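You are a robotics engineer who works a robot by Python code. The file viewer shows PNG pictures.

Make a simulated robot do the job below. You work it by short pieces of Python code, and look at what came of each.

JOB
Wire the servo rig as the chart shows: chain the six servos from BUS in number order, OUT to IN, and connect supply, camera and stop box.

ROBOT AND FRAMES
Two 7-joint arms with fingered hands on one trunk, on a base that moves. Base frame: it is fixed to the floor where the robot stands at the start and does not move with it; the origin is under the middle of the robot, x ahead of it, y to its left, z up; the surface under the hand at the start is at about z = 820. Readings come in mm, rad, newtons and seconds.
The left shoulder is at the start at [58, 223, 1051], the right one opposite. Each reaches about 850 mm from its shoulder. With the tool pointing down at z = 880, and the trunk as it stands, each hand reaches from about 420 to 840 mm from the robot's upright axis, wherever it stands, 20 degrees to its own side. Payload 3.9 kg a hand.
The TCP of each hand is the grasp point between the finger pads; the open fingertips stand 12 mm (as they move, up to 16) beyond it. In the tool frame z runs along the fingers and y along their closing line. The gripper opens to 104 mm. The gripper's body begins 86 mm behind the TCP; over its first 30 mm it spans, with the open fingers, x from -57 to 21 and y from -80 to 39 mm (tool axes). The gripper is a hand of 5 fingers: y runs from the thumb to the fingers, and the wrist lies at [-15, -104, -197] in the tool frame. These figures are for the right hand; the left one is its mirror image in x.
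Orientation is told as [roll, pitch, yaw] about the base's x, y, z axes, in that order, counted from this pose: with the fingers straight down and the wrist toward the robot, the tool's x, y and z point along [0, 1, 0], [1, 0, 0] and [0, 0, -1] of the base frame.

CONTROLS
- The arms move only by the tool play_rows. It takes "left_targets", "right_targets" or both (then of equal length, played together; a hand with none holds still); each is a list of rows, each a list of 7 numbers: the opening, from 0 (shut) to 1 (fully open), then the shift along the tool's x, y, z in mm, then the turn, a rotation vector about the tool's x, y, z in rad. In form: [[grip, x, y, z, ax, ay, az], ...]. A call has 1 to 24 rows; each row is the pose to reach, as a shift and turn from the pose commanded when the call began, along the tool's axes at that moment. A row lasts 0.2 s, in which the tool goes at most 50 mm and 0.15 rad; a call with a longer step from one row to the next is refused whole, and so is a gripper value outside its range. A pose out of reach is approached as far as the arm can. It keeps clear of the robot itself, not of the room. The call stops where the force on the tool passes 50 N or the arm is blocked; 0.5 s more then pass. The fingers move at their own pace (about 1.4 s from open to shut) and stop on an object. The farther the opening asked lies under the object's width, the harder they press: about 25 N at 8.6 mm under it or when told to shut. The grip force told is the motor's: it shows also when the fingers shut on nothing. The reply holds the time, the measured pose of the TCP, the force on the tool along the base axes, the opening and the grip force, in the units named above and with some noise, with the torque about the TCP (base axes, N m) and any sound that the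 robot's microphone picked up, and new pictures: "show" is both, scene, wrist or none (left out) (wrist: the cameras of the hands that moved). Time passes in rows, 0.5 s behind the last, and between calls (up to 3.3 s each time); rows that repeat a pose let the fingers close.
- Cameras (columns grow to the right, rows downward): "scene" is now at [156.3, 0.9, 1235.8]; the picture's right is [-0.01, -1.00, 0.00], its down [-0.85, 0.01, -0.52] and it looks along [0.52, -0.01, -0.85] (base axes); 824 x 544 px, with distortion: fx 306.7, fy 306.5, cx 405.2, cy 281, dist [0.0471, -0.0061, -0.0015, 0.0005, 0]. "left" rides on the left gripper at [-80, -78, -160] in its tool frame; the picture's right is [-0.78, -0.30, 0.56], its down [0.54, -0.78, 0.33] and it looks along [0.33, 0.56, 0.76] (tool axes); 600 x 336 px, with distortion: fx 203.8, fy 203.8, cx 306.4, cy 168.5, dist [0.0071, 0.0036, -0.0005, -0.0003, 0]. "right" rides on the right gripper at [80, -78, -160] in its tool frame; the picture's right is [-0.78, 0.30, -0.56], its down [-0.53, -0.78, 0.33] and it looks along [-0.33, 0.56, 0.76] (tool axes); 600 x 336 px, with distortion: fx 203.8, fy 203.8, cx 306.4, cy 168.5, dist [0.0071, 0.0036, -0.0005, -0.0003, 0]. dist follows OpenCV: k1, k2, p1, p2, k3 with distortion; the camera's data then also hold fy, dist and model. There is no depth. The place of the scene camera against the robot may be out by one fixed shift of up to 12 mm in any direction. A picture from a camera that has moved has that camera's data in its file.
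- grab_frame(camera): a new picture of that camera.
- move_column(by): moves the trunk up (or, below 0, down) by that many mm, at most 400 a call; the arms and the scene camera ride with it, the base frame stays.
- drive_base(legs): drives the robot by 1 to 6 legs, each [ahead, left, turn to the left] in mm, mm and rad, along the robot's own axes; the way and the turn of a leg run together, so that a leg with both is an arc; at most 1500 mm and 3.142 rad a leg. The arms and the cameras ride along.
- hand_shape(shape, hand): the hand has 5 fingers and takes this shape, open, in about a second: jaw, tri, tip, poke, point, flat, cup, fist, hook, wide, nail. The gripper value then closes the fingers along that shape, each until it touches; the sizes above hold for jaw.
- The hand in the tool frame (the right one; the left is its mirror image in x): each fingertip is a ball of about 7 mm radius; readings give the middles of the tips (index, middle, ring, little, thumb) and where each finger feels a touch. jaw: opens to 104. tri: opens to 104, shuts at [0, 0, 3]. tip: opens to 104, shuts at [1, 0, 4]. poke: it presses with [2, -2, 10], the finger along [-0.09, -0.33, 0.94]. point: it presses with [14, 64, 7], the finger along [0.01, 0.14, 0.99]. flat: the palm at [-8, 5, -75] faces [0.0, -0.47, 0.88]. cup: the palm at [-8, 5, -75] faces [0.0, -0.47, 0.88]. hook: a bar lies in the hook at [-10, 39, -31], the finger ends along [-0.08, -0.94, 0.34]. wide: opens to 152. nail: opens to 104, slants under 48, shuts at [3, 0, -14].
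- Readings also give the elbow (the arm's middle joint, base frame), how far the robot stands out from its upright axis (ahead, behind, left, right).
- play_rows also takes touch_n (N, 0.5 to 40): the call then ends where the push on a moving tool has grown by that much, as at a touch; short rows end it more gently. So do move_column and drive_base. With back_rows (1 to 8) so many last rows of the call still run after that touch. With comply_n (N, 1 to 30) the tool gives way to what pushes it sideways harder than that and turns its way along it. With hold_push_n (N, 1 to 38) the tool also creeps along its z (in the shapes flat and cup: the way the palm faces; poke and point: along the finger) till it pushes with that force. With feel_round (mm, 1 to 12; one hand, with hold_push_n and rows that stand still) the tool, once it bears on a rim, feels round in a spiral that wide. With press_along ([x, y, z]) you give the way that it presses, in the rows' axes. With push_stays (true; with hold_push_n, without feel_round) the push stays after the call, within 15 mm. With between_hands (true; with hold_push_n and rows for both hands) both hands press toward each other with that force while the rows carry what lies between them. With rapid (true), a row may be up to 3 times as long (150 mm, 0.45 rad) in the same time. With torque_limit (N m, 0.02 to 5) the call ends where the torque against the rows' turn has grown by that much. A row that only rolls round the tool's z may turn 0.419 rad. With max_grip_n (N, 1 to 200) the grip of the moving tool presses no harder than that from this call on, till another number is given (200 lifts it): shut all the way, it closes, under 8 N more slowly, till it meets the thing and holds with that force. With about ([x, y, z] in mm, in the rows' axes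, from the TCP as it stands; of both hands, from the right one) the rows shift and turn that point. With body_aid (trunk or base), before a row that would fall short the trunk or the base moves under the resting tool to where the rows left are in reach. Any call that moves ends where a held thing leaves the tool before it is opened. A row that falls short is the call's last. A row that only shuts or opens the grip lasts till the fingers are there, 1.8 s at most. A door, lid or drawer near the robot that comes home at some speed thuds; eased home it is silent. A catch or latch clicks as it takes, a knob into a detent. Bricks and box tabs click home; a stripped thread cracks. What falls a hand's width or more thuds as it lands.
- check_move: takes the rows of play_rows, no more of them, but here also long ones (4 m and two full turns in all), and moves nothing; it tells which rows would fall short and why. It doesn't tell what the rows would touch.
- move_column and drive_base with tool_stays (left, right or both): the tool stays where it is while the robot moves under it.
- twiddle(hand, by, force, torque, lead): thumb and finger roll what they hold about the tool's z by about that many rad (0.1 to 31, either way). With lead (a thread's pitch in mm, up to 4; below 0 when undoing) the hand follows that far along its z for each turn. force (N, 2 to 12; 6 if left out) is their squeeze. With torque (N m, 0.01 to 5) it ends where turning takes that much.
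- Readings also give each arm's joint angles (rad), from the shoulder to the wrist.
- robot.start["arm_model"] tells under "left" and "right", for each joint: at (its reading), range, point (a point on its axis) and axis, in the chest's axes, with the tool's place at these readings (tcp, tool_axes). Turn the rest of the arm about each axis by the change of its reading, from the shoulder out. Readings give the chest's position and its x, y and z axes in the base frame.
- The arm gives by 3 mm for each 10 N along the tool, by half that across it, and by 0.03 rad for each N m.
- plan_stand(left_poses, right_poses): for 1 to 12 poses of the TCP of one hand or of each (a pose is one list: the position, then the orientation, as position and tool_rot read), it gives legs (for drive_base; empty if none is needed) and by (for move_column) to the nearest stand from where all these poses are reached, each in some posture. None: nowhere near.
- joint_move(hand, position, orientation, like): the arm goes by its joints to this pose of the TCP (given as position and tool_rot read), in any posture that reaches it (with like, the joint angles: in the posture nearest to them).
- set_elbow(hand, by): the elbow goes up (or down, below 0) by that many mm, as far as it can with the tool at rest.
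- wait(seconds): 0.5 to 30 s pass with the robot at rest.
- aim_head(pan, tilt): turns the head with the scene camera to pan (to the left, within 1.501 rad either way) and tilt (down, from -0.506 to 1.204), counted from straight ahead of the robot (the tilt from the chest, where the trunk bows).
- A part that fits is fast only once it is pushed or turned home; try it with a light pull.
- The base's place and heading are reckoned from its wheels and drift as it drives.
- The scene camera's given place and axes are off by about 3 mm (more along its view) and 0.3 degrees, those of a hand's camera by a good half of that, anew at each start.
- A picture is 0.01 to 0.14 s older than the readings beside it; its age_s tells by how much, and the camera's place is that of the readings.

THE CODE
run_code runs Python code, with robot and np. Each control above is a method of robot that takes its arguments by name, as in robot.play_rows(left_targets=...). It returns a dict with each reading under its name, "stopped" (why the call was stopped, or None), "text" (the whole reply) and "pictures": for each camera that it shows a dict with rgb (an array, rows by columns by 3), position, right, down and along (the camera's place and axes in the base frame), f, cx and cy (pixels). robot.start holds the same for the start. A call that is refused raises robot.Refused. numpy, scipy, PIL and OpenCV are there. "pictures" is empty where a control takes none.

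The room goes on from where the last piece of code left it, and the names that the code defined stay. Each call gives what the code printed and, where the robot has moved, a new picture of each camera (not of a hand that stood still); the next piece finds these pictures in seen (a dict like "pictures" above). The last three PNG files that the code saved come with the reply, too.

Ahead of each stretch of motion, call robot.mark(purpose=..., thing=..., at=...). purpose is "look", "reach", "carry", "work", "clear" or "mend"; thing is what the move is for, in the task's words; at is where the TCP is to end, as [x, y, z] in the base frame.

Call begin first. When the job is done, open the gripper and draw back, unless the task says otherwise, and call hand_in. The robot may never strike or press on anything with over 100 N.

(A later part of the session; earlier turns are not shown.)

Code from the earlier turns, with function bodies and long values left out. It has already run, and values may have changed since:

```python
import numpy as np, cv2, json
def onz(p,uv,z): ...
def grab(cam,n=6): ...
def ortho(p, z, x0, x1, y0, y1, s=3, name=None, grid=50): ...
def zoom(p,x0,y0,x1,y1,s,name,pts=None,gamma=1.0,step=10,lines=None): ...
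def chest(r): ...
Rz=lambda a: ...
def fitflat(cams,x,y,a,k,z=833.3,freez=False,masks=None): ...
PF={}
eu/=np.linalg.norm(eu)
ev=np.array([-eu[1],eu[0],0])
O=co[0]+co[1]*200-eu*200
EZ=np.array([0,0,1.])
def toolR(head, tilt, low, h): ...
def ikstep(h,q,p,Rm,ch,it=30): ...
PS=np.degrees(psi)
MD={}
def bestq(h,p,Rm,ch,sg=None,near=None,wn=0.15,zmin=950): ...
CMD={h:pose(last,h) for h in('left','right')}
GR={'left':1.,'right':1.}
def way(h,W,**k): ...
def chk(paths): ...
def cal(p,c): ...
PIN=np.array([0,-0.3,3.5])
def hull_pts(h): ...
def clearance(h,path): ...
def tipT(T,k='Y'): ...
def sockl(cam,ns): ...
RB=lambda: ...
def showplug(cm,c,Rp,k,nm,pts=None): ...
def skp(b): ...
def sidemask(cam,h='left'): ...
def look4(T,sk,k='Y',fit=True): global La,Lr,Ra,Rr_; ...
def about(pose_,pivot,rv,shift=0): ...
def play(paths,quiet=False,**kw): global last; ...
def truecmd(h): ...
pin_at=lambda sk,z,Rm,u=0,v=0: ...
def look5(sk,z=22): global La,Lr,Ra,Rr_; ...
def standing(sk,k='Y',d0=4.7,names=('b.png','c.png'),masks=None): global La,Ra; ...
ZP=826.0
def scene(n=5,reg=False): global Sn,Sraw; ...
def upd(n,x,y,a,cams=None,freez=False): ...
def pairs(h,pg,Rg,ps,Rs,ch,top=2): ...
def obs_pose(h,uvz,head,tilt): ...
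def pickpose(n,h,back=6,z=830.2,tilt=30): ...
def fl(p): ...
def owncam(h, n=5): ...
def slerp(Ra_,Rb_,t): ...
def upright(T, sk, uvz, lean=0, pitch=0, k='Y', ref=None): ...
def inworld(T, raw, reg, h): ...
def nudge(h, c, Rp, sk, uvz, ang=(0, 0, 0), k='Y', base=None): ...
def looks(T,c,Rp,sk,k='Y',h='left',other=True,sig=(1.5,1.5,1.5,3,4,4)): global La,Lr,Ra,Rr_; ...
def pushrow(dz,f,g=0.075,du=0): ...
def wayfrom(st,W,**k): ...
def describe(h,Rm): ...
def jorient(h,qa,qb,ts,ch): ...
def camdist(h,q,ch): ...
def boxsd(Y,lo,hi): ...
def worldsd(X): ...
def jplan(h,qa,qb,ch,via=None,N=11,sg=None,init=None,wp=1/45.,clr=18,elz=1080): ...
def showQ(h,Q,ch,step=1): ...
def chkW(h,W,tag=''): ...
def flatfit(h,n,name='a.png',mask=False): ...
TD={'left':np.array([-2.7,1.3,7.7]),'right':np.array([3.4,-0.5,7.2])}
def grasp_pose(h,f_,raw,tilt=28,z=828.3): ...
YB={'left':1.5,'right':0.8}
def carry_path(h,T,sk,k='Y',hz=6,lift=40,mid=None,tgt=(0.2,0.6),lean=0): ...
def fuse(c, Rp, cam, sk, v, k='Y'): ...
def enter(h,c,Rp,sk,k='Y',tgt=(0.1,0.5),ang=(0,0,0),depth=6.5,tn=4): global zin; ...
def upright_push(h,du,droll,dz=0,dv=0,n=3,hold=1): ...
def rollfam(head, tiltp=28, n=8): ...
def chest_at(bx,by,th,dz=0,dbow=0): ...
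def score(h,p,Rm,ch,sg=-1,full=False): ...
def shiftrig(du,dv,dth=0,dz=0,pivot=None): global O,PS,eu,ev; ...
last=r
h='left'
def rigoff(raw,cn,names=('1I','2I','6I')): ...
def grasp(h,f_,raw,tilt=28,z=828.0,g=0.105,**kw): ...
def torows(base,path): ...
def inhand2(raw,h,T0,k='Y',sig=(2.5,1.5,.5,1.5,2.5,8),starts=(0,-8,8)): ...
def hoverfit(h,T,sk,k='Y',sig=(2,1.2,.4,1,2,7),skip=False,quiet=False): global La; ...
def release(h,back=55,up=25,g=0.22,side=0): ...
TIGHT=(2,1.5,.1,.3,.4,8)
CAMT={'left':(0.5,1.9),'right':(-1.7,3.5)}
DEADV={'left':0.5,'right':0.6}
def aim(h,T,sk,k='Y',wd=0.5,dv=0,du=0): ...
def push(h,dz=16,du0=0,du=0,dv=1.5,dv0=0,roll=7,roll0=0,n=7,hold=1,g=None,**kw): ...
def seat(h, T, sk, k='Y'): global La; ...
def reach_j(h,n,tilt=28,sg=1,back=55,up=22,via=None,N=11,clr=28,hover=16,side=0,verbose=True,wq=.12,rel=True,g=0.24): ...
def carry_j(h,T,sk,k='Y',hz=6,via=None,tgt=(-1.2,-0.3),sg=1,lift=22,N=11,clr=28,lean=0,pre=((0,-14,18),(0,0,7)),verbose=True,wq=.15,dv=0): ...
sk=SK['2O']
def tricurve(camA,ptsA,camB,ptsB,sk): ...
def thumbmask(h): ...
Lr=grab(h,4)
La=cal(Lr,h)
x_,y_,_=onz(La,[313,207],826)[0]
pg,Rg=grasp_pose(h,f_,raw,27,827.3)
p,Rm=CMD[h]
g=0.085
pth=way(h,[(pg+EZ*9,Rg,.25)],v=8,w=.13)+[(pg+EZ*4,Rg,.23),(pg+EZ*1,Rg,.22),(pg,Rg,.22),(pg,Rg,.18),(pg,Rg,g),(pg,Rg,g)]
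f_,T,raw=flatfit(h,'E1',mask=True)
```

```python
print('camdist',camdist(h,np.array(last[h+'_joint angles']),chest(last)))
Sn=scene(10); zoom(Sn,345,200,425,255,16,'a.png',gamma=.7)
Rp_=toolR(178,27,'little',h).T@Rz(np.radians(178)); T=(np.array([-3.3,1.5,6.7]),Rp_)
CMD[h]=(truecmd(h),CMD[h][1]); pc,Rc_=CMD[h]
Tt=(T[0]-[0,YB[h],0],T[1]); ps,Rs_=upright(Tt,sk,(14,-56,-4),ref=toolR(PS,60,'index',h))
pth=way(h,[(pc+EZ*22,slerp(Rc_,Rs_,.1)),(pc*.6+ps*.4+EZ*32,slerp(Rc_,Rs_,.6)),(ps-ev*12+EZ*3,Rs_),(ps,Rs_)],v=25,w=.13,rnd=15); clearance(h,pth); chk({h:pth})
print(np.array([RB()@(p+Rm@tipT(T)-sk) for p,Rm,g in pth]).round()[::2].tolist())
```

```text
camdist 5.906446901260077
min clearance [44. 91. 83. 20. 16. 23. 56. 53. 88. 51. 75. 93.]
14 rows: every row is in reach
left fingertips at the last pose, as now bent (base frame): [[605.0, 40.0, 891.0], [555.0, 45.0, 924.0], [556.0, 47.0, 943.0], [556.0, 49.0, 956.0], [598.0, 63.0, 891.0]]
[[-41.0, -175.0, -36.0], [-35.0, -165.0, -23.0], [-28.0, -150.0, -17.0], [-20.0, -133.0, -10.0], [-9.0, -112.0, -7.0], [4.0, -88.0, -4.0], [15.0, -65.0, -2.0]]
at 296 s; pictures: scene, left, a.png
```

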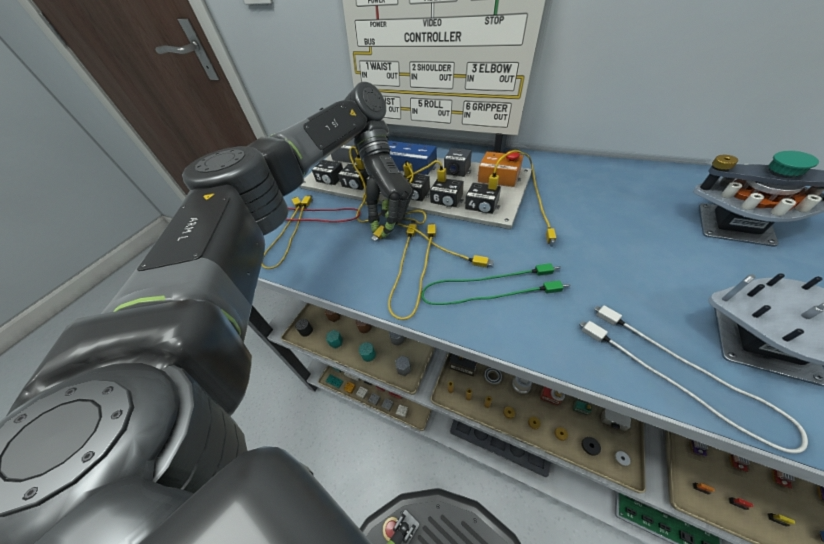

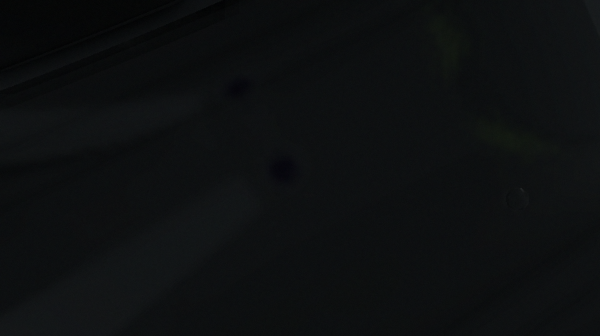

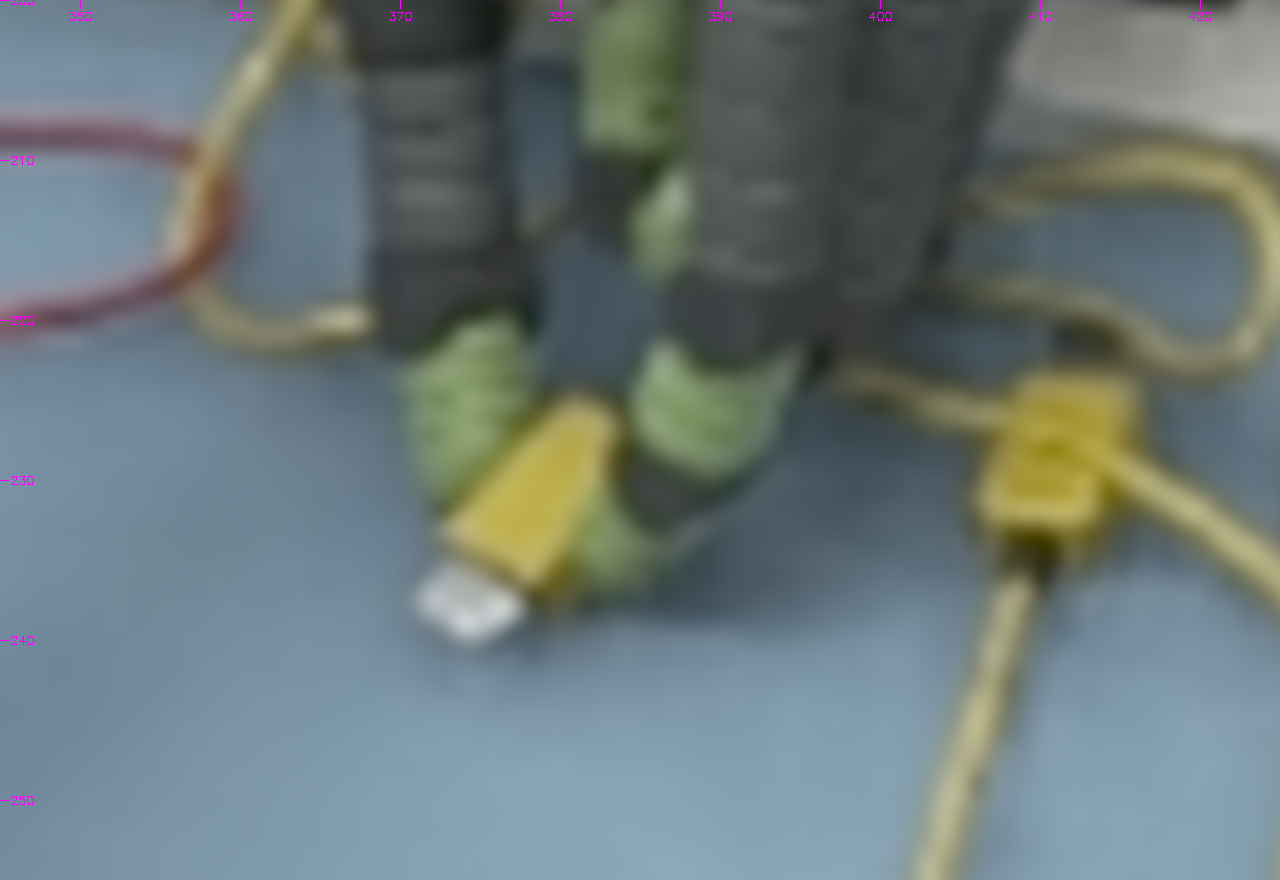

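```python
robot.mark(purpose="carry",thing="yellow lead's plug to servo 2 OUT",at=fl(upright(Tt,sk,(0,0,-9),ref=toolR(PS,60,'index',h))[0]))
play({h:pth})
c,Rp,T1=hoverfit(h,T,sk,sig=(2,1.5,.1,.5,1,8)); zoom(La,260,120,460,300,5.5,'b.png',gamma=.65,lines=sockl(La,['2O']));
```

```text
t 299.8 stopped None
  left [598.2  51.9 893.5] dcmd [0.32 0.57 2.64] drot [ 0.08 -0.07 -0.05] F [-0.1, 0.2, 0.0] T [0.01, -0.02, -0.03] w 6.6 gf 0.5 q [ 1.4   1.57 -1.39  1.91 -1.17  0.24  1.38] 
    tips [-0.1, 13.6, 5.3] [-1.6, -12.5, 2.8]
   left_touch [[0.5, 10.7, 5.1], None, None, None, [-1.3, -4.7, 4.9]]
   left joints allow a turn about the tool's z of [3.491, -0.175]
dead reckoning tip [ 13.5  -55.51  -1.35]
prior: tip [ 15.05 -52.16  -1.  ] [-0.28  0.41 -1.27]
in hand: shift [-2.83  1.65  0.01] turn(roll,pitch,yaw) [ 0.04  0.1  -3.89] score 29.8 39
refit: tip [ 14.87 -52.14   1.89] lean,pitch,roll [ 3.61  0.59 -1.28]
at 300 s; pictures: scene, left, a.png, b.png
```

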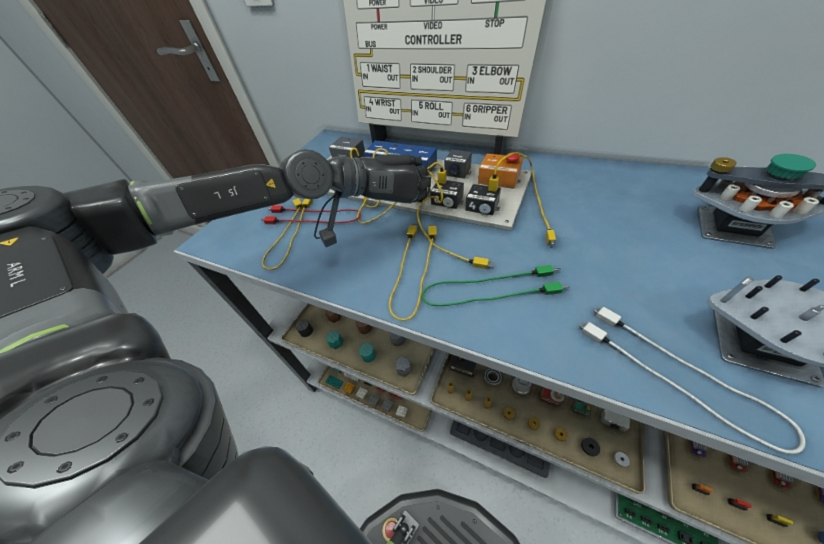

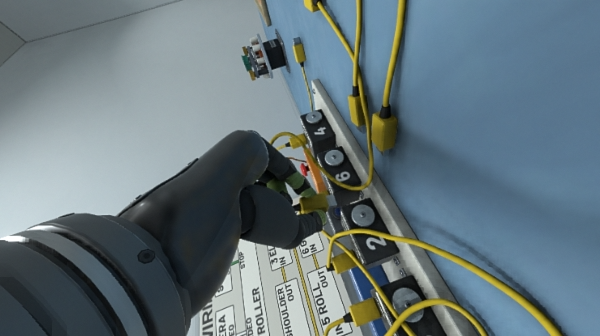

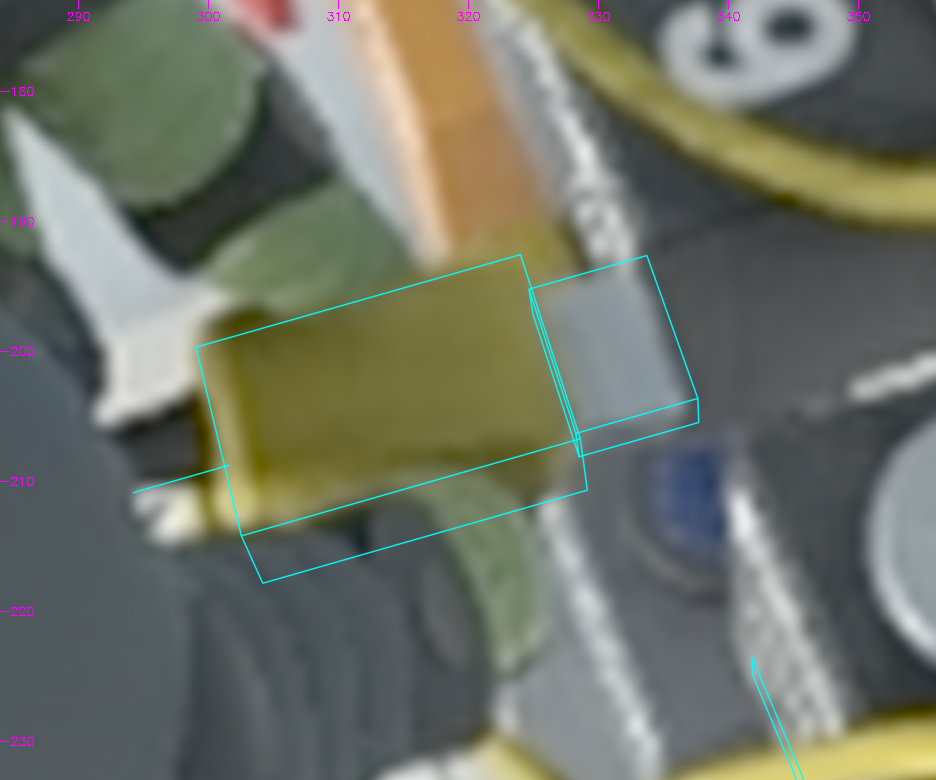

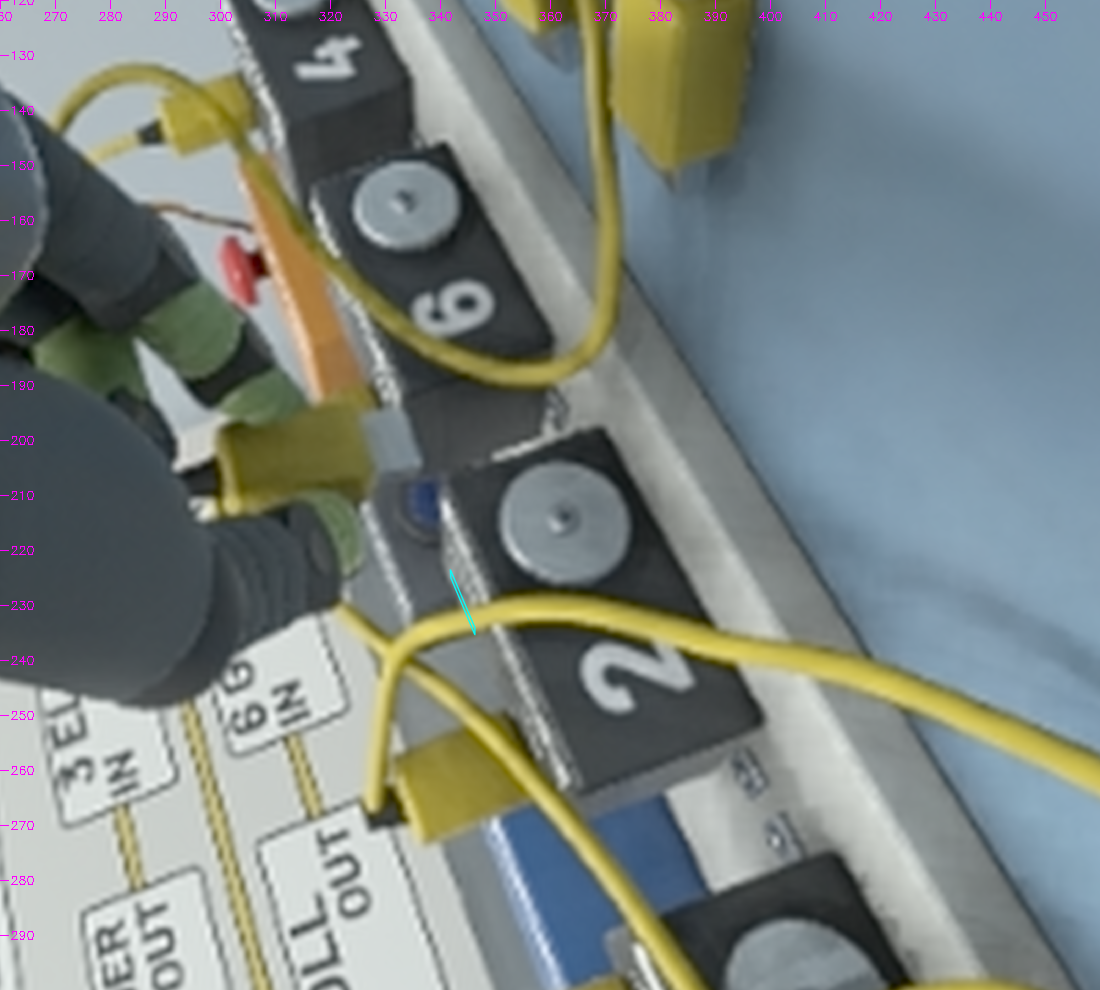

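```python
CMD[h]=(truecmd(h),CMD[h][1]); p,Rm=CMD[h]
robot.mark(purpose="mend",thing="yellow lead's cord beside servo 2 OUT; plug laid down to regrip",at=[505.,95.,838.])
play({h:[(p,Rm,0.0)]},max_grip_n=9)
Rd=toolR(-122,28,'little',h); pd=np.array([500,95,834.5])-Rd@PIN
p1=p-EZ*11+ev*3; p2=p1-eu*58
pth=way(h,[(p1,Rm),(p2,Rm),(p2-ev*25+EZ*14+eu*5,Rm)],v=14,rnd=7)
st=pth[-1]; pth+=wayfrom(st,[(pd+EZ*45+ev*15,slerp(Rm,Rd,.6)),(pd+EZ*14,Rd),(pd,Rd)],v=25,w=.13,rnd=12)
clearance(h,pth); r_=chk({h:pth})
if 'every row' in r_['text']:
    play({h:pth+[(pd,Rd,.25),(pd,Rd,.25)]}); grab(h,1); Lr=grab(h,4); La=cal(Lr,h); zoom(Lr,250,150,390,260,8,'a.png',gamma=.7); zoom(Lr,120,60,280,220,7,'b.png',gamma=.7)
```

```text
t 300.6 stopped None
  left [598.4  51.7 893.4] dcmd [-0.43  0.15  0.34] drot [ 0.08 -0.07 -0.05] F [0.1, 1.2, 0.7] T [0.0, 0.0, -0.04] w 6.5 gf 4.0 q [ 1.4   1.57 -1.39  1.91 -1.17  0.25  1.38] 
    tips [-0.8, 12.4, 4.0] [0.0, -11.3, 3.1]
   left_mean force [0.0, 0.02, -0.18]
   left_touch [[-1.5, 10.6, 4.3], None, None, None, [-0.4, -5.9, 3.8]]
   right_mean force [-0.11, -0.08, -0.39]
   left joints allow a turn about the tool's z of [3.491, -0.175]
min clearance [ 35. 109.  89.  16.  13.  22.  39.  53.  79.  50.  80.  84.]
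25 rows: every row is in reach
left fingertips at the last pose, as now bent (base frame): [[510.0, 88.0, 835.0], [516.0, 126.0, 881.0], [522.0, 143.0, 880.0], [528.0, 154.0, 880.0], [491.0, 101.0, 835.0]]
t 307.5 stopped None
  left [500.4  95.8 838. ] dcmd [-0.73 -0.43  0.41] drot [ 0.15 -0.16 -0.2 ] F [-0.2, 0.3, -1.0] T [0.02, 0.02, -0.01] w 25.3 gf 0.1 q [ 1.28  1.4  -1.15  1.3  -0.87  1.3   2.5 ] 
    tips [0.5, 19.9, 4.3] [0.6, -21.1, 2.8]
   left_mean force [-0.39, 0.37, 0.2]
   right_mean force [-0.1, 0.06, -0.07]
   left joints allow a turn about the tool's z of [0.873, -0.349]
at 308 s; pictures: scene, left, a.png, b.png
```

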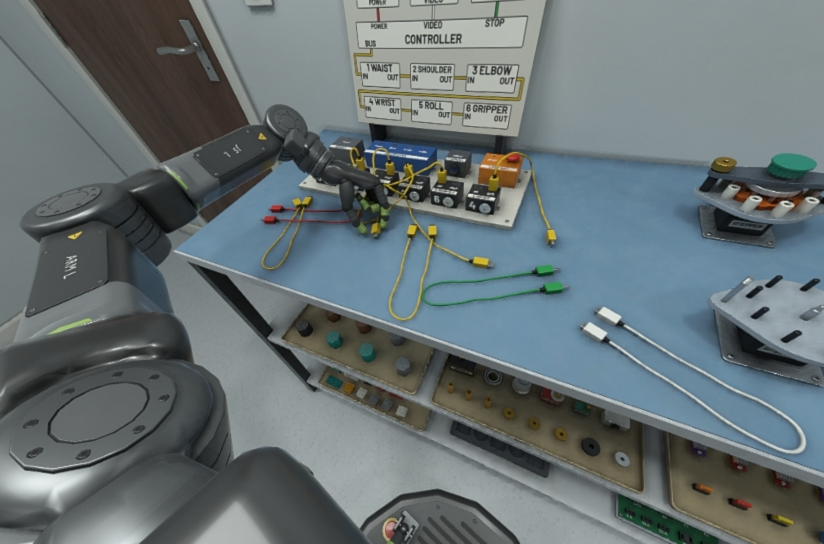

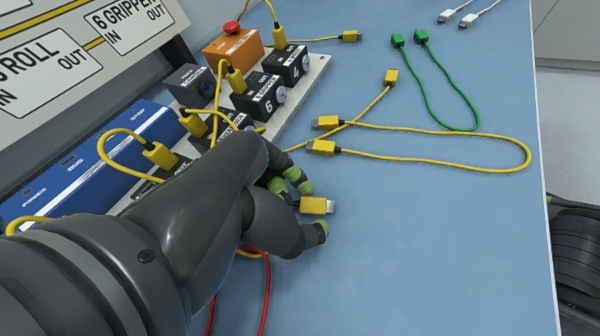

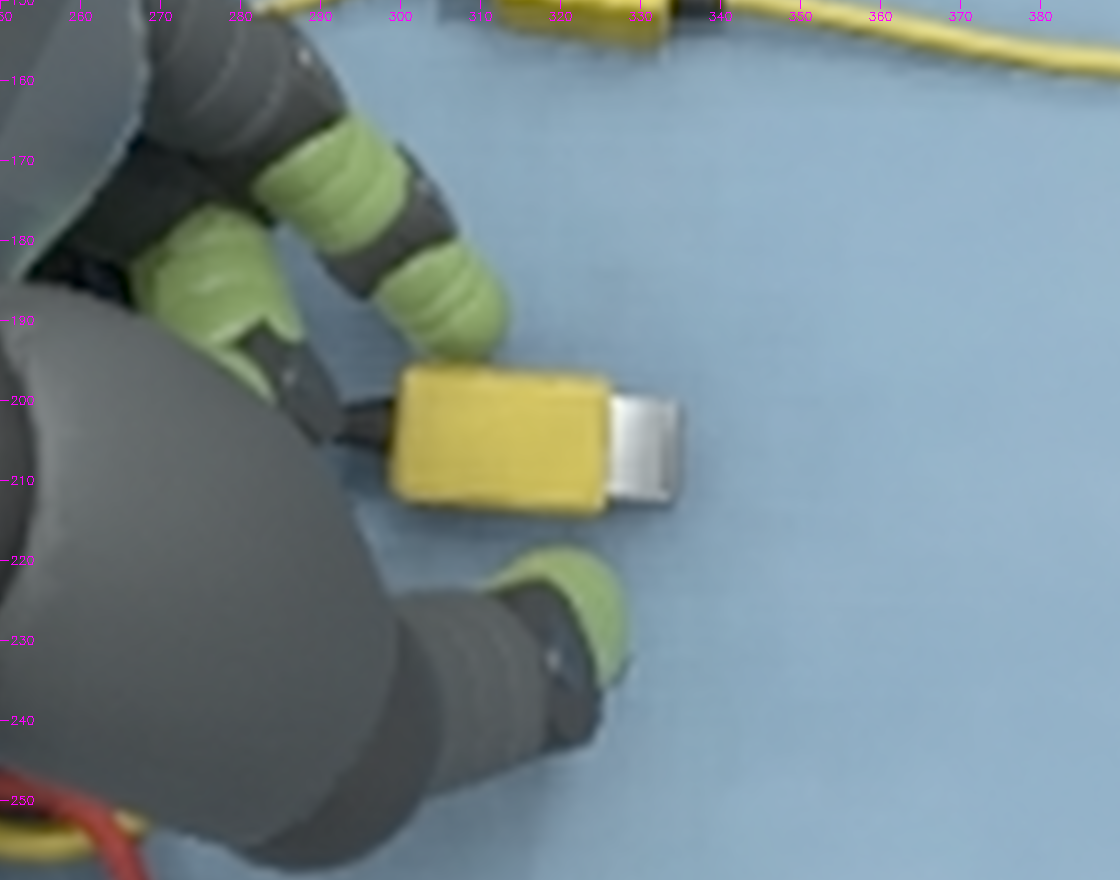

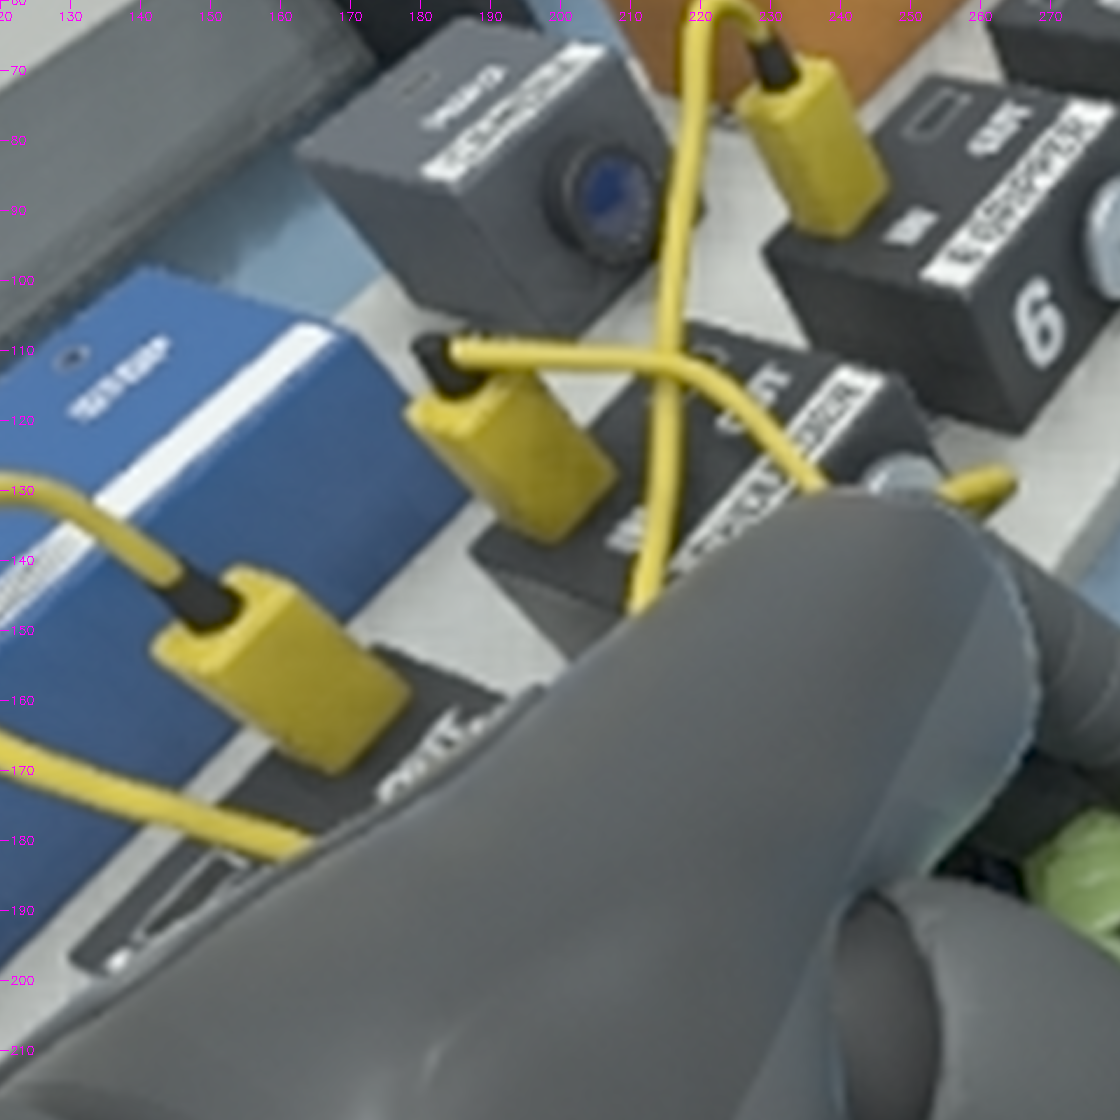

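```python
import inspect
scene()
from PIL import Image
Image.fromarray(np.asarray(Sraw['rgb']).astype(np.uint8)).resize((1648,1088),Image.LANCZOS).save('s.png')
ortho(Sn,824,330,850,-420,460,s=2,name='o.png')
raw=grab('left',5)
Image.fromarray(np.asarray(raw['rgb']).astype(np.uint8)).resize((1500,840),Image.LANCZOS).save('l.png')
print(last['text'])
```

```text
t: 307.5
left_position: [500.4, 95.8, 838.0]
left_tool_rot: [-0.485, -0.001, -0.562]
left_force: [-0.2, 0.3, -1.0]
left_mean force: [-0.39, 0.37, 0.2]
left_ft_torque: [0.02, 0.02, -0.01]
left_gripper_width: 25.3
left_grip_force: 0.1
left_shape: tip
left_fingertips: [[0.5, 19.9, 4.3], [7.6, -4.3, -47.8], [24.8, -7.0, -55.7], [36.9, -9.1, -62.4], [0.6, -21.1, 2.8]]
left_joint angles: [1.285, 1.396, -1.145, 1.297, -0.871, 1.3, 2.498]
left_elbow: [170.7, 187.5, 1020.4]
right_position: [524.2, -624.7, 1020.9]
right_tool_rot: [-0.953, 0.005, 2.01]
right_force: [-0.5, 0.0, -0.8]
right_mean force: [-0.1, 0.06, -0.07]
right_ft_torque: [0.0, -0.02, -0.02]
right_gripper_width: 26.3
right_grip_force: 0.1
right_shape: tip
right_fingertips: [[0.1, 19.3, 2.7], [-8.2, -3.6, -46.7], [-24.6, -7.5, -55.9], [-36.4, -7.4, -62.8], [0.0, -19.5, 3.7]]
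right_joint angles: [2.197, 1.433, -1.744, 1.894, -0.667, 1.0, 1.121]
right_elbow: [161.4, -904.1, 1076.0]
left joints allow a turn about the tool's z of: [0.873, -0.349]
trunk travel left (down, up): [-171.0, 220.0]
robot x, y, heading: [44.4, -355.1, 0.006]
stands out: [532.0, 425.0, 658.0, 609.0]
chest position: [63.1, -356.2, 1053.2]
chest axes: [[0.9852, 0.002, -0.1714], [-0.0021, 1.0, -0.0005], [0.1714, 0.0008, 0.9852]]
head pan, tilt: [0.679, 0.74]
at 308 s; pictures: s.png, o.png, l.png
```

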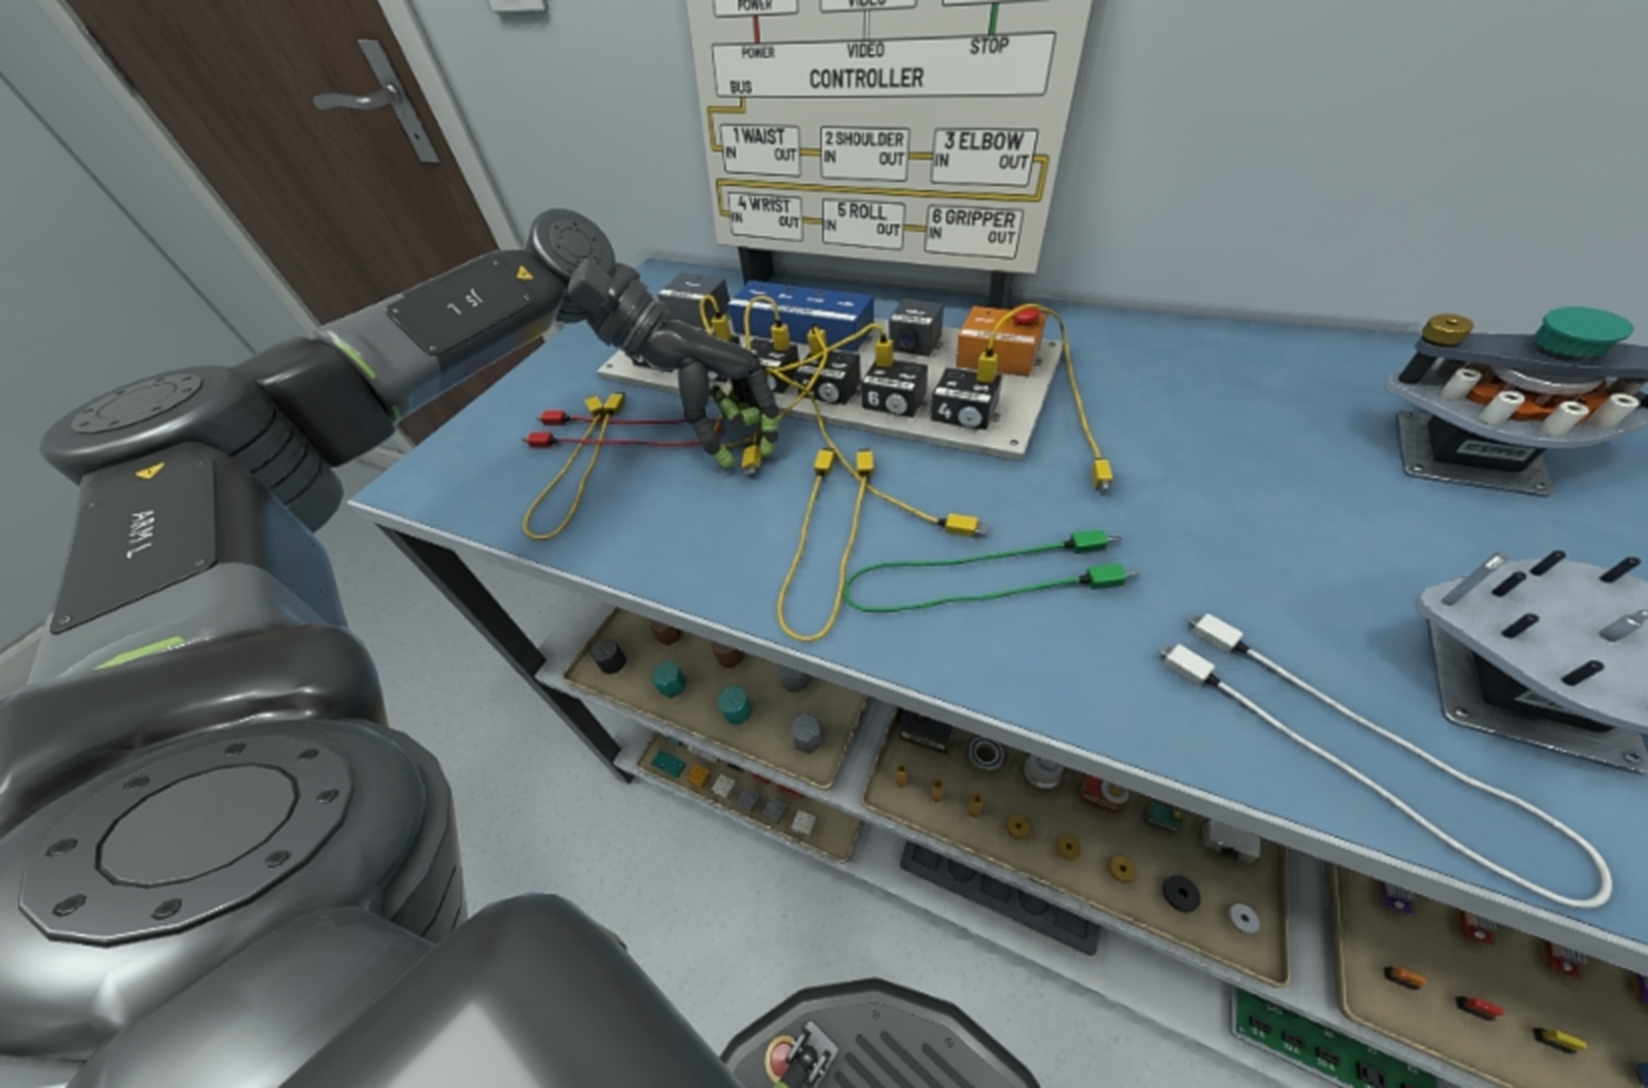

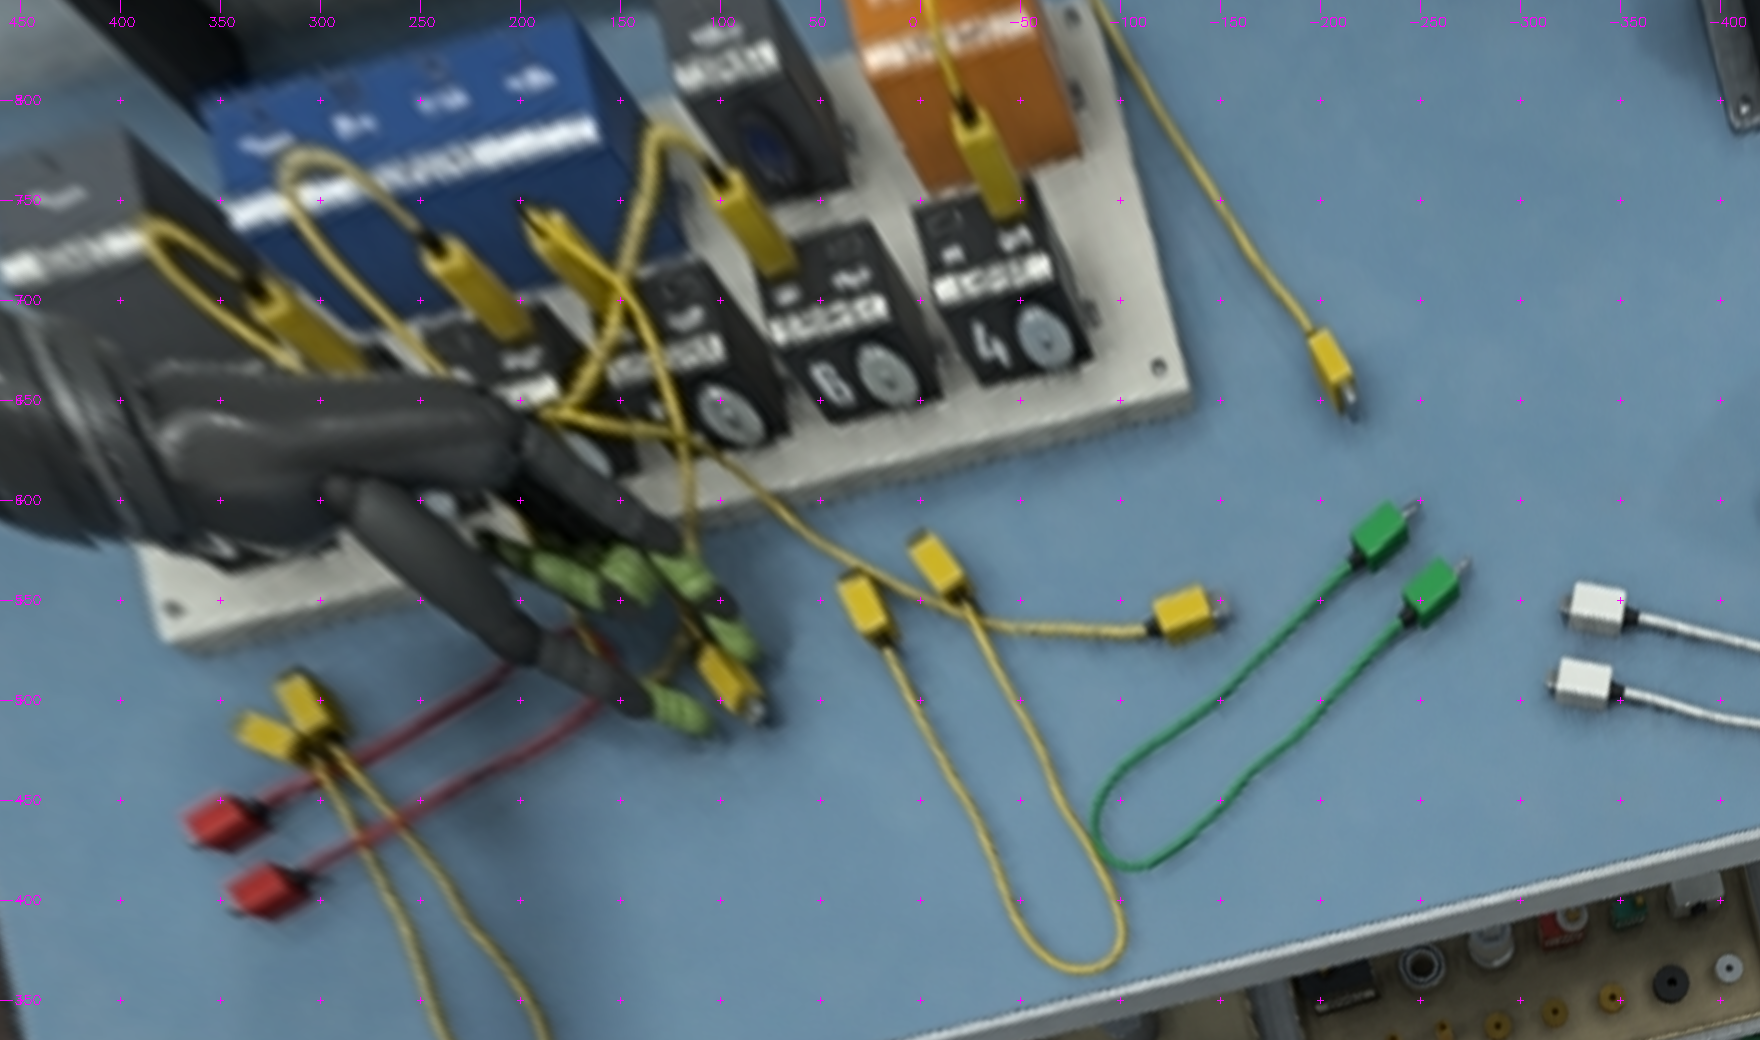

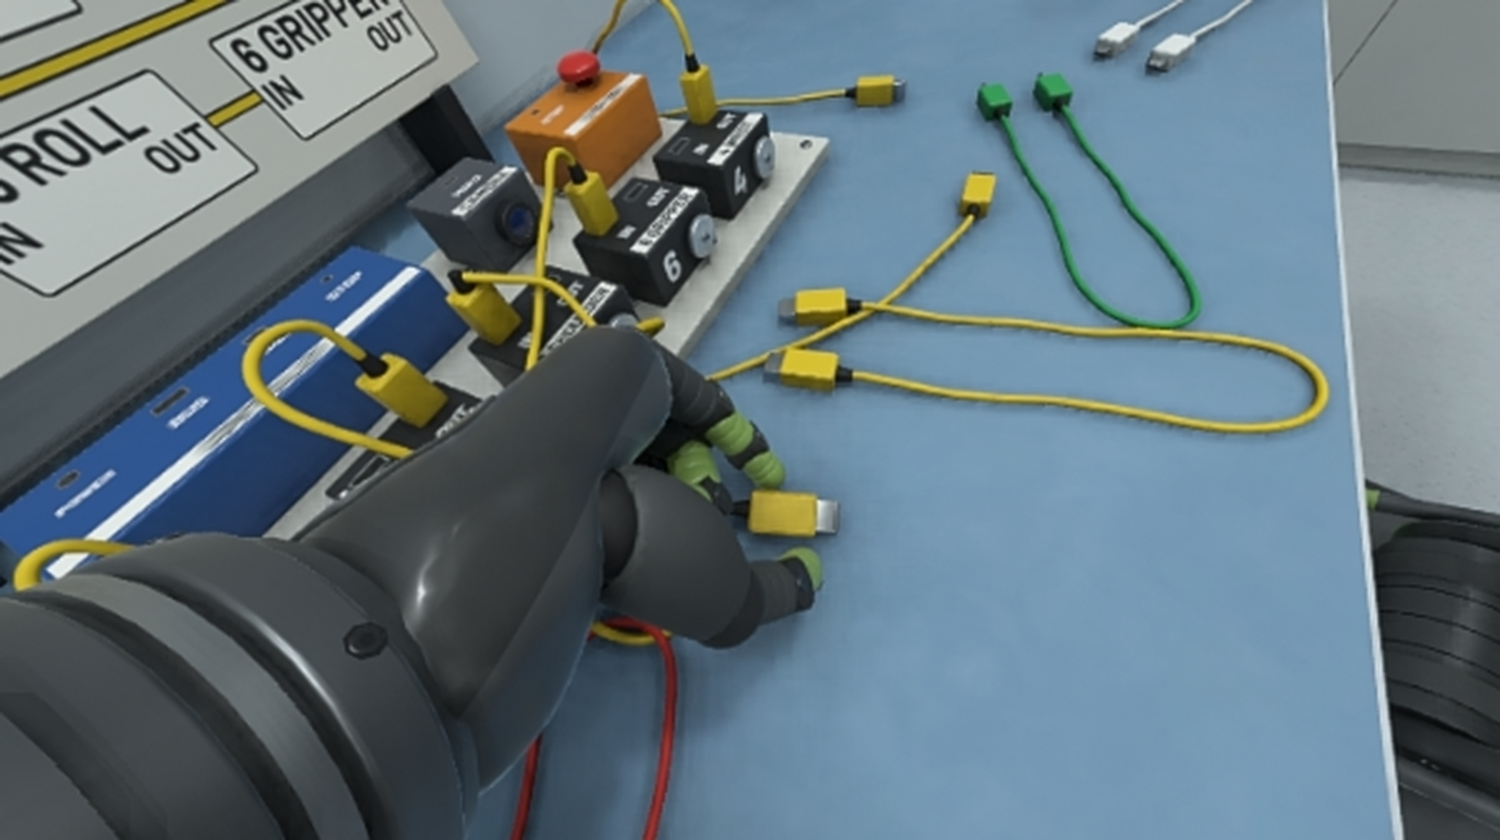

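```python
c_=cal(raw,'left')
f_,e=fitflat([c_],500,95,-145,'Y',z=ZP); print(f_,e)
f2,e2=fitflat([Sn],500,95,-145,'Y',z=ZP); print(f2,e2)
showplug(c_,f_[:3],Rz(np.radians(f_[3])),'Y','a.png')
showplug(Sn,f_[:3],Rz(np.radians(f_[3])),'Y','b.png')
zoom(Sraw,340,130,470,260,10,'c.png',gamma=.7)
```

```text
[ 505.36   90.78  826.   -147.45] 11.341677157738411
[ 505.57   90.95  826.   -142.75] 9.381964897563577
at 308 s; pictures: a.png, b.png, c.png
```

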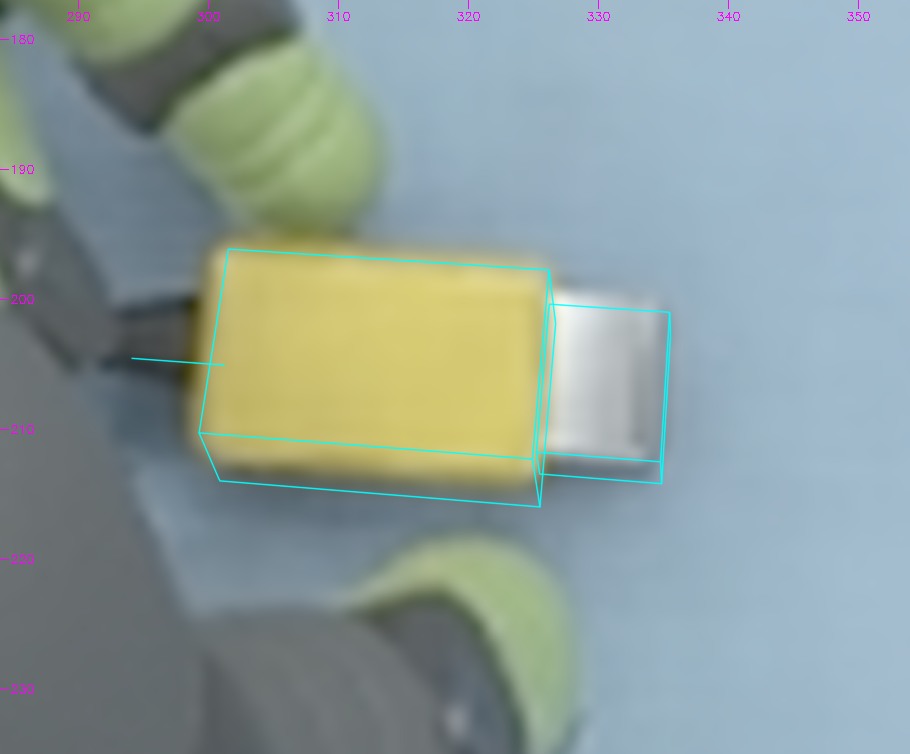

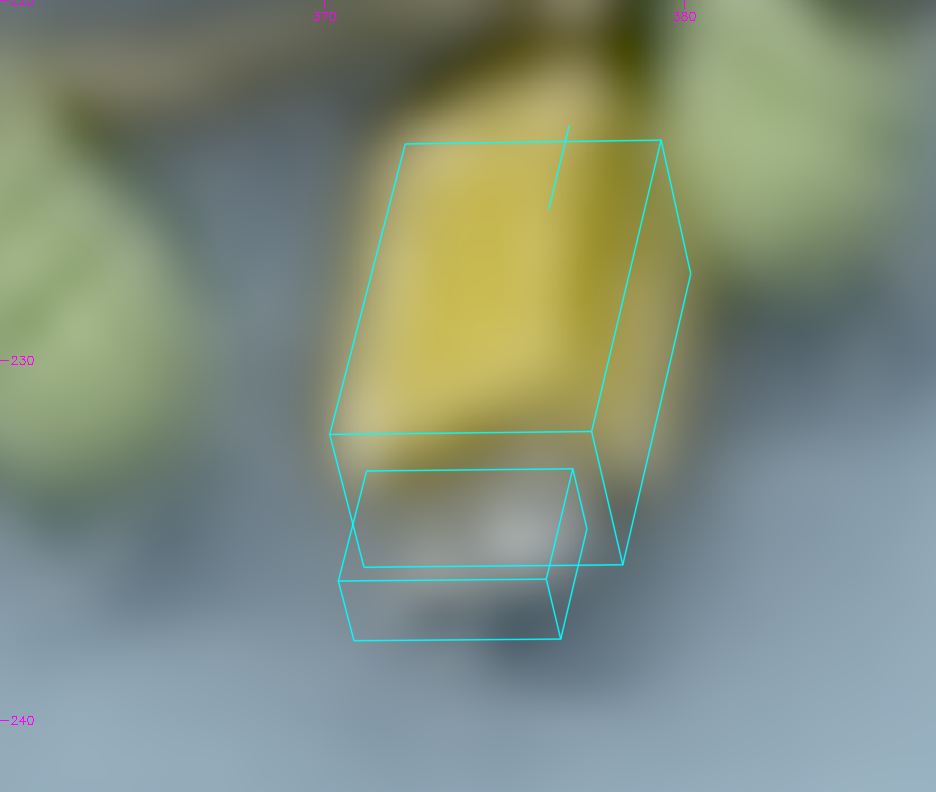

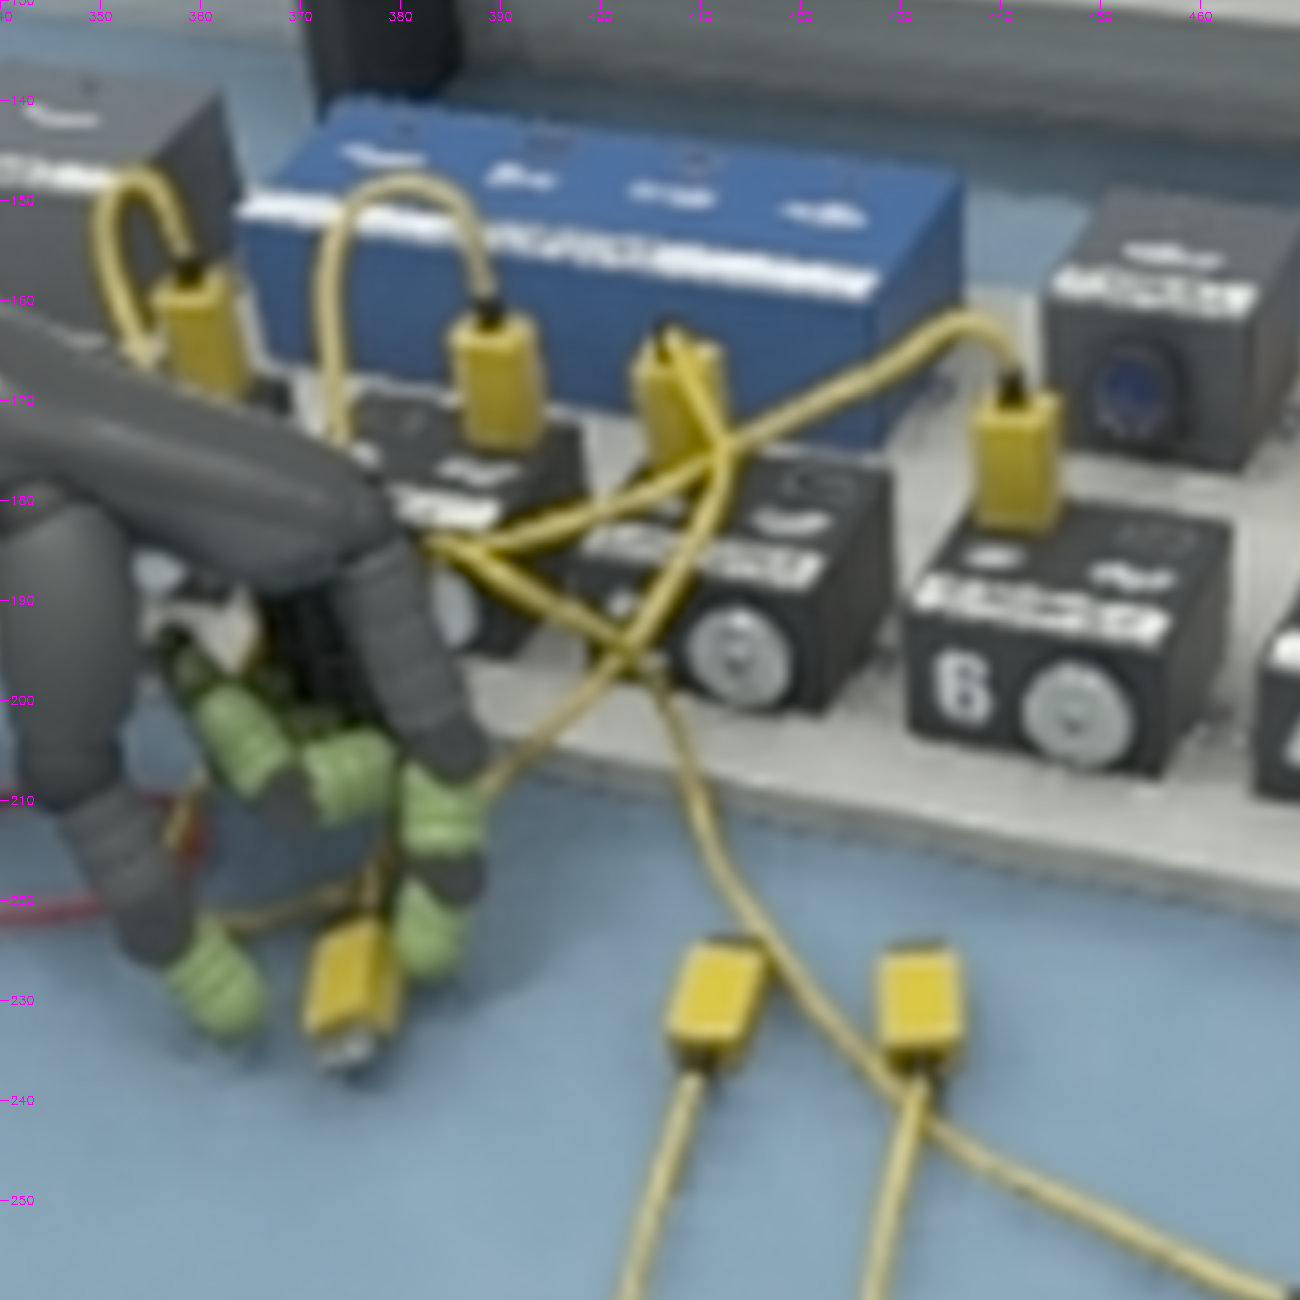

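```python
h='left'; ch=chest(last); q0=np.array(last['left_joint angles'])
PF['E1']=np.array([504.5,90.5,826,-148.])
pg,Rg=pickpose('E1',h,tilt=28,z=828,back=5)
q1,_=ikstep(h,q0,pg+EZ*9,Rg,ch); print(pg,q1,camdist(h,q1,ch),MD[h]['lo'],MD[h]['hi'])
print(CMD[h][0],truecmd(h),TD,YB,PIN,CAMT,DEADV,TIGHT)
Hh,rr=hull_pts('left'); print(np.c_[Hh,rr].round())
zoom(raw,290,60,420,170,9,'a.png',gamma=.7)
zoom(raw,0,90,290,260,5,'b.png',gamma=.7)
rr_=grab('right',5); Image.fromarray(rr_['rgb']).resize((1500,840),Image.LANCZOS).save('c.png')
```

```text
[510.29  93.77 831.09] [ 1.42  1.12 -1.14  0.94 -0.98  1.74  2.15] 55.95767218317611 [-1.15 -0.4  -2.57  0.03 -2.86 -2.01 -3.  ] [2.97 2.57 2.57 2.51 2.86 2.01 3.  ]
[501.13  96.23 837.59] [501.57  96.52 837.57] {'left': array([-2.7,  1.3,  7.7]), 'right': array([ 3.4, -0.5,  7.2])} {'left': 1.5, 'right': 0.8} [ 0.  -0.3  3.5] {'left': (0.5, 1.9), 'right': (-1.7, 3.5)} {'left': 0.5, 'right': 0.6} (2, 1.5, 0.1, 0.3, 0.4, 8)
[[ -80  -78 -160   27]
 [  15 -104 -197   55]
 [  15  -62 -141   45]
 [  52   25  -29    2]
 [  40   25  -20    2]
 [  24   25  -21    2]
 [  52   25  -73    6]
 [ -10   35  -50   12]
 [ -10   20  -90   14]
 [   0  -40  -60   20]
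 [  50    0 -110   10]
 [ -40  -70 -152   10]]
at 308 s; pictures: scene, a.png, b.png, c.png
```

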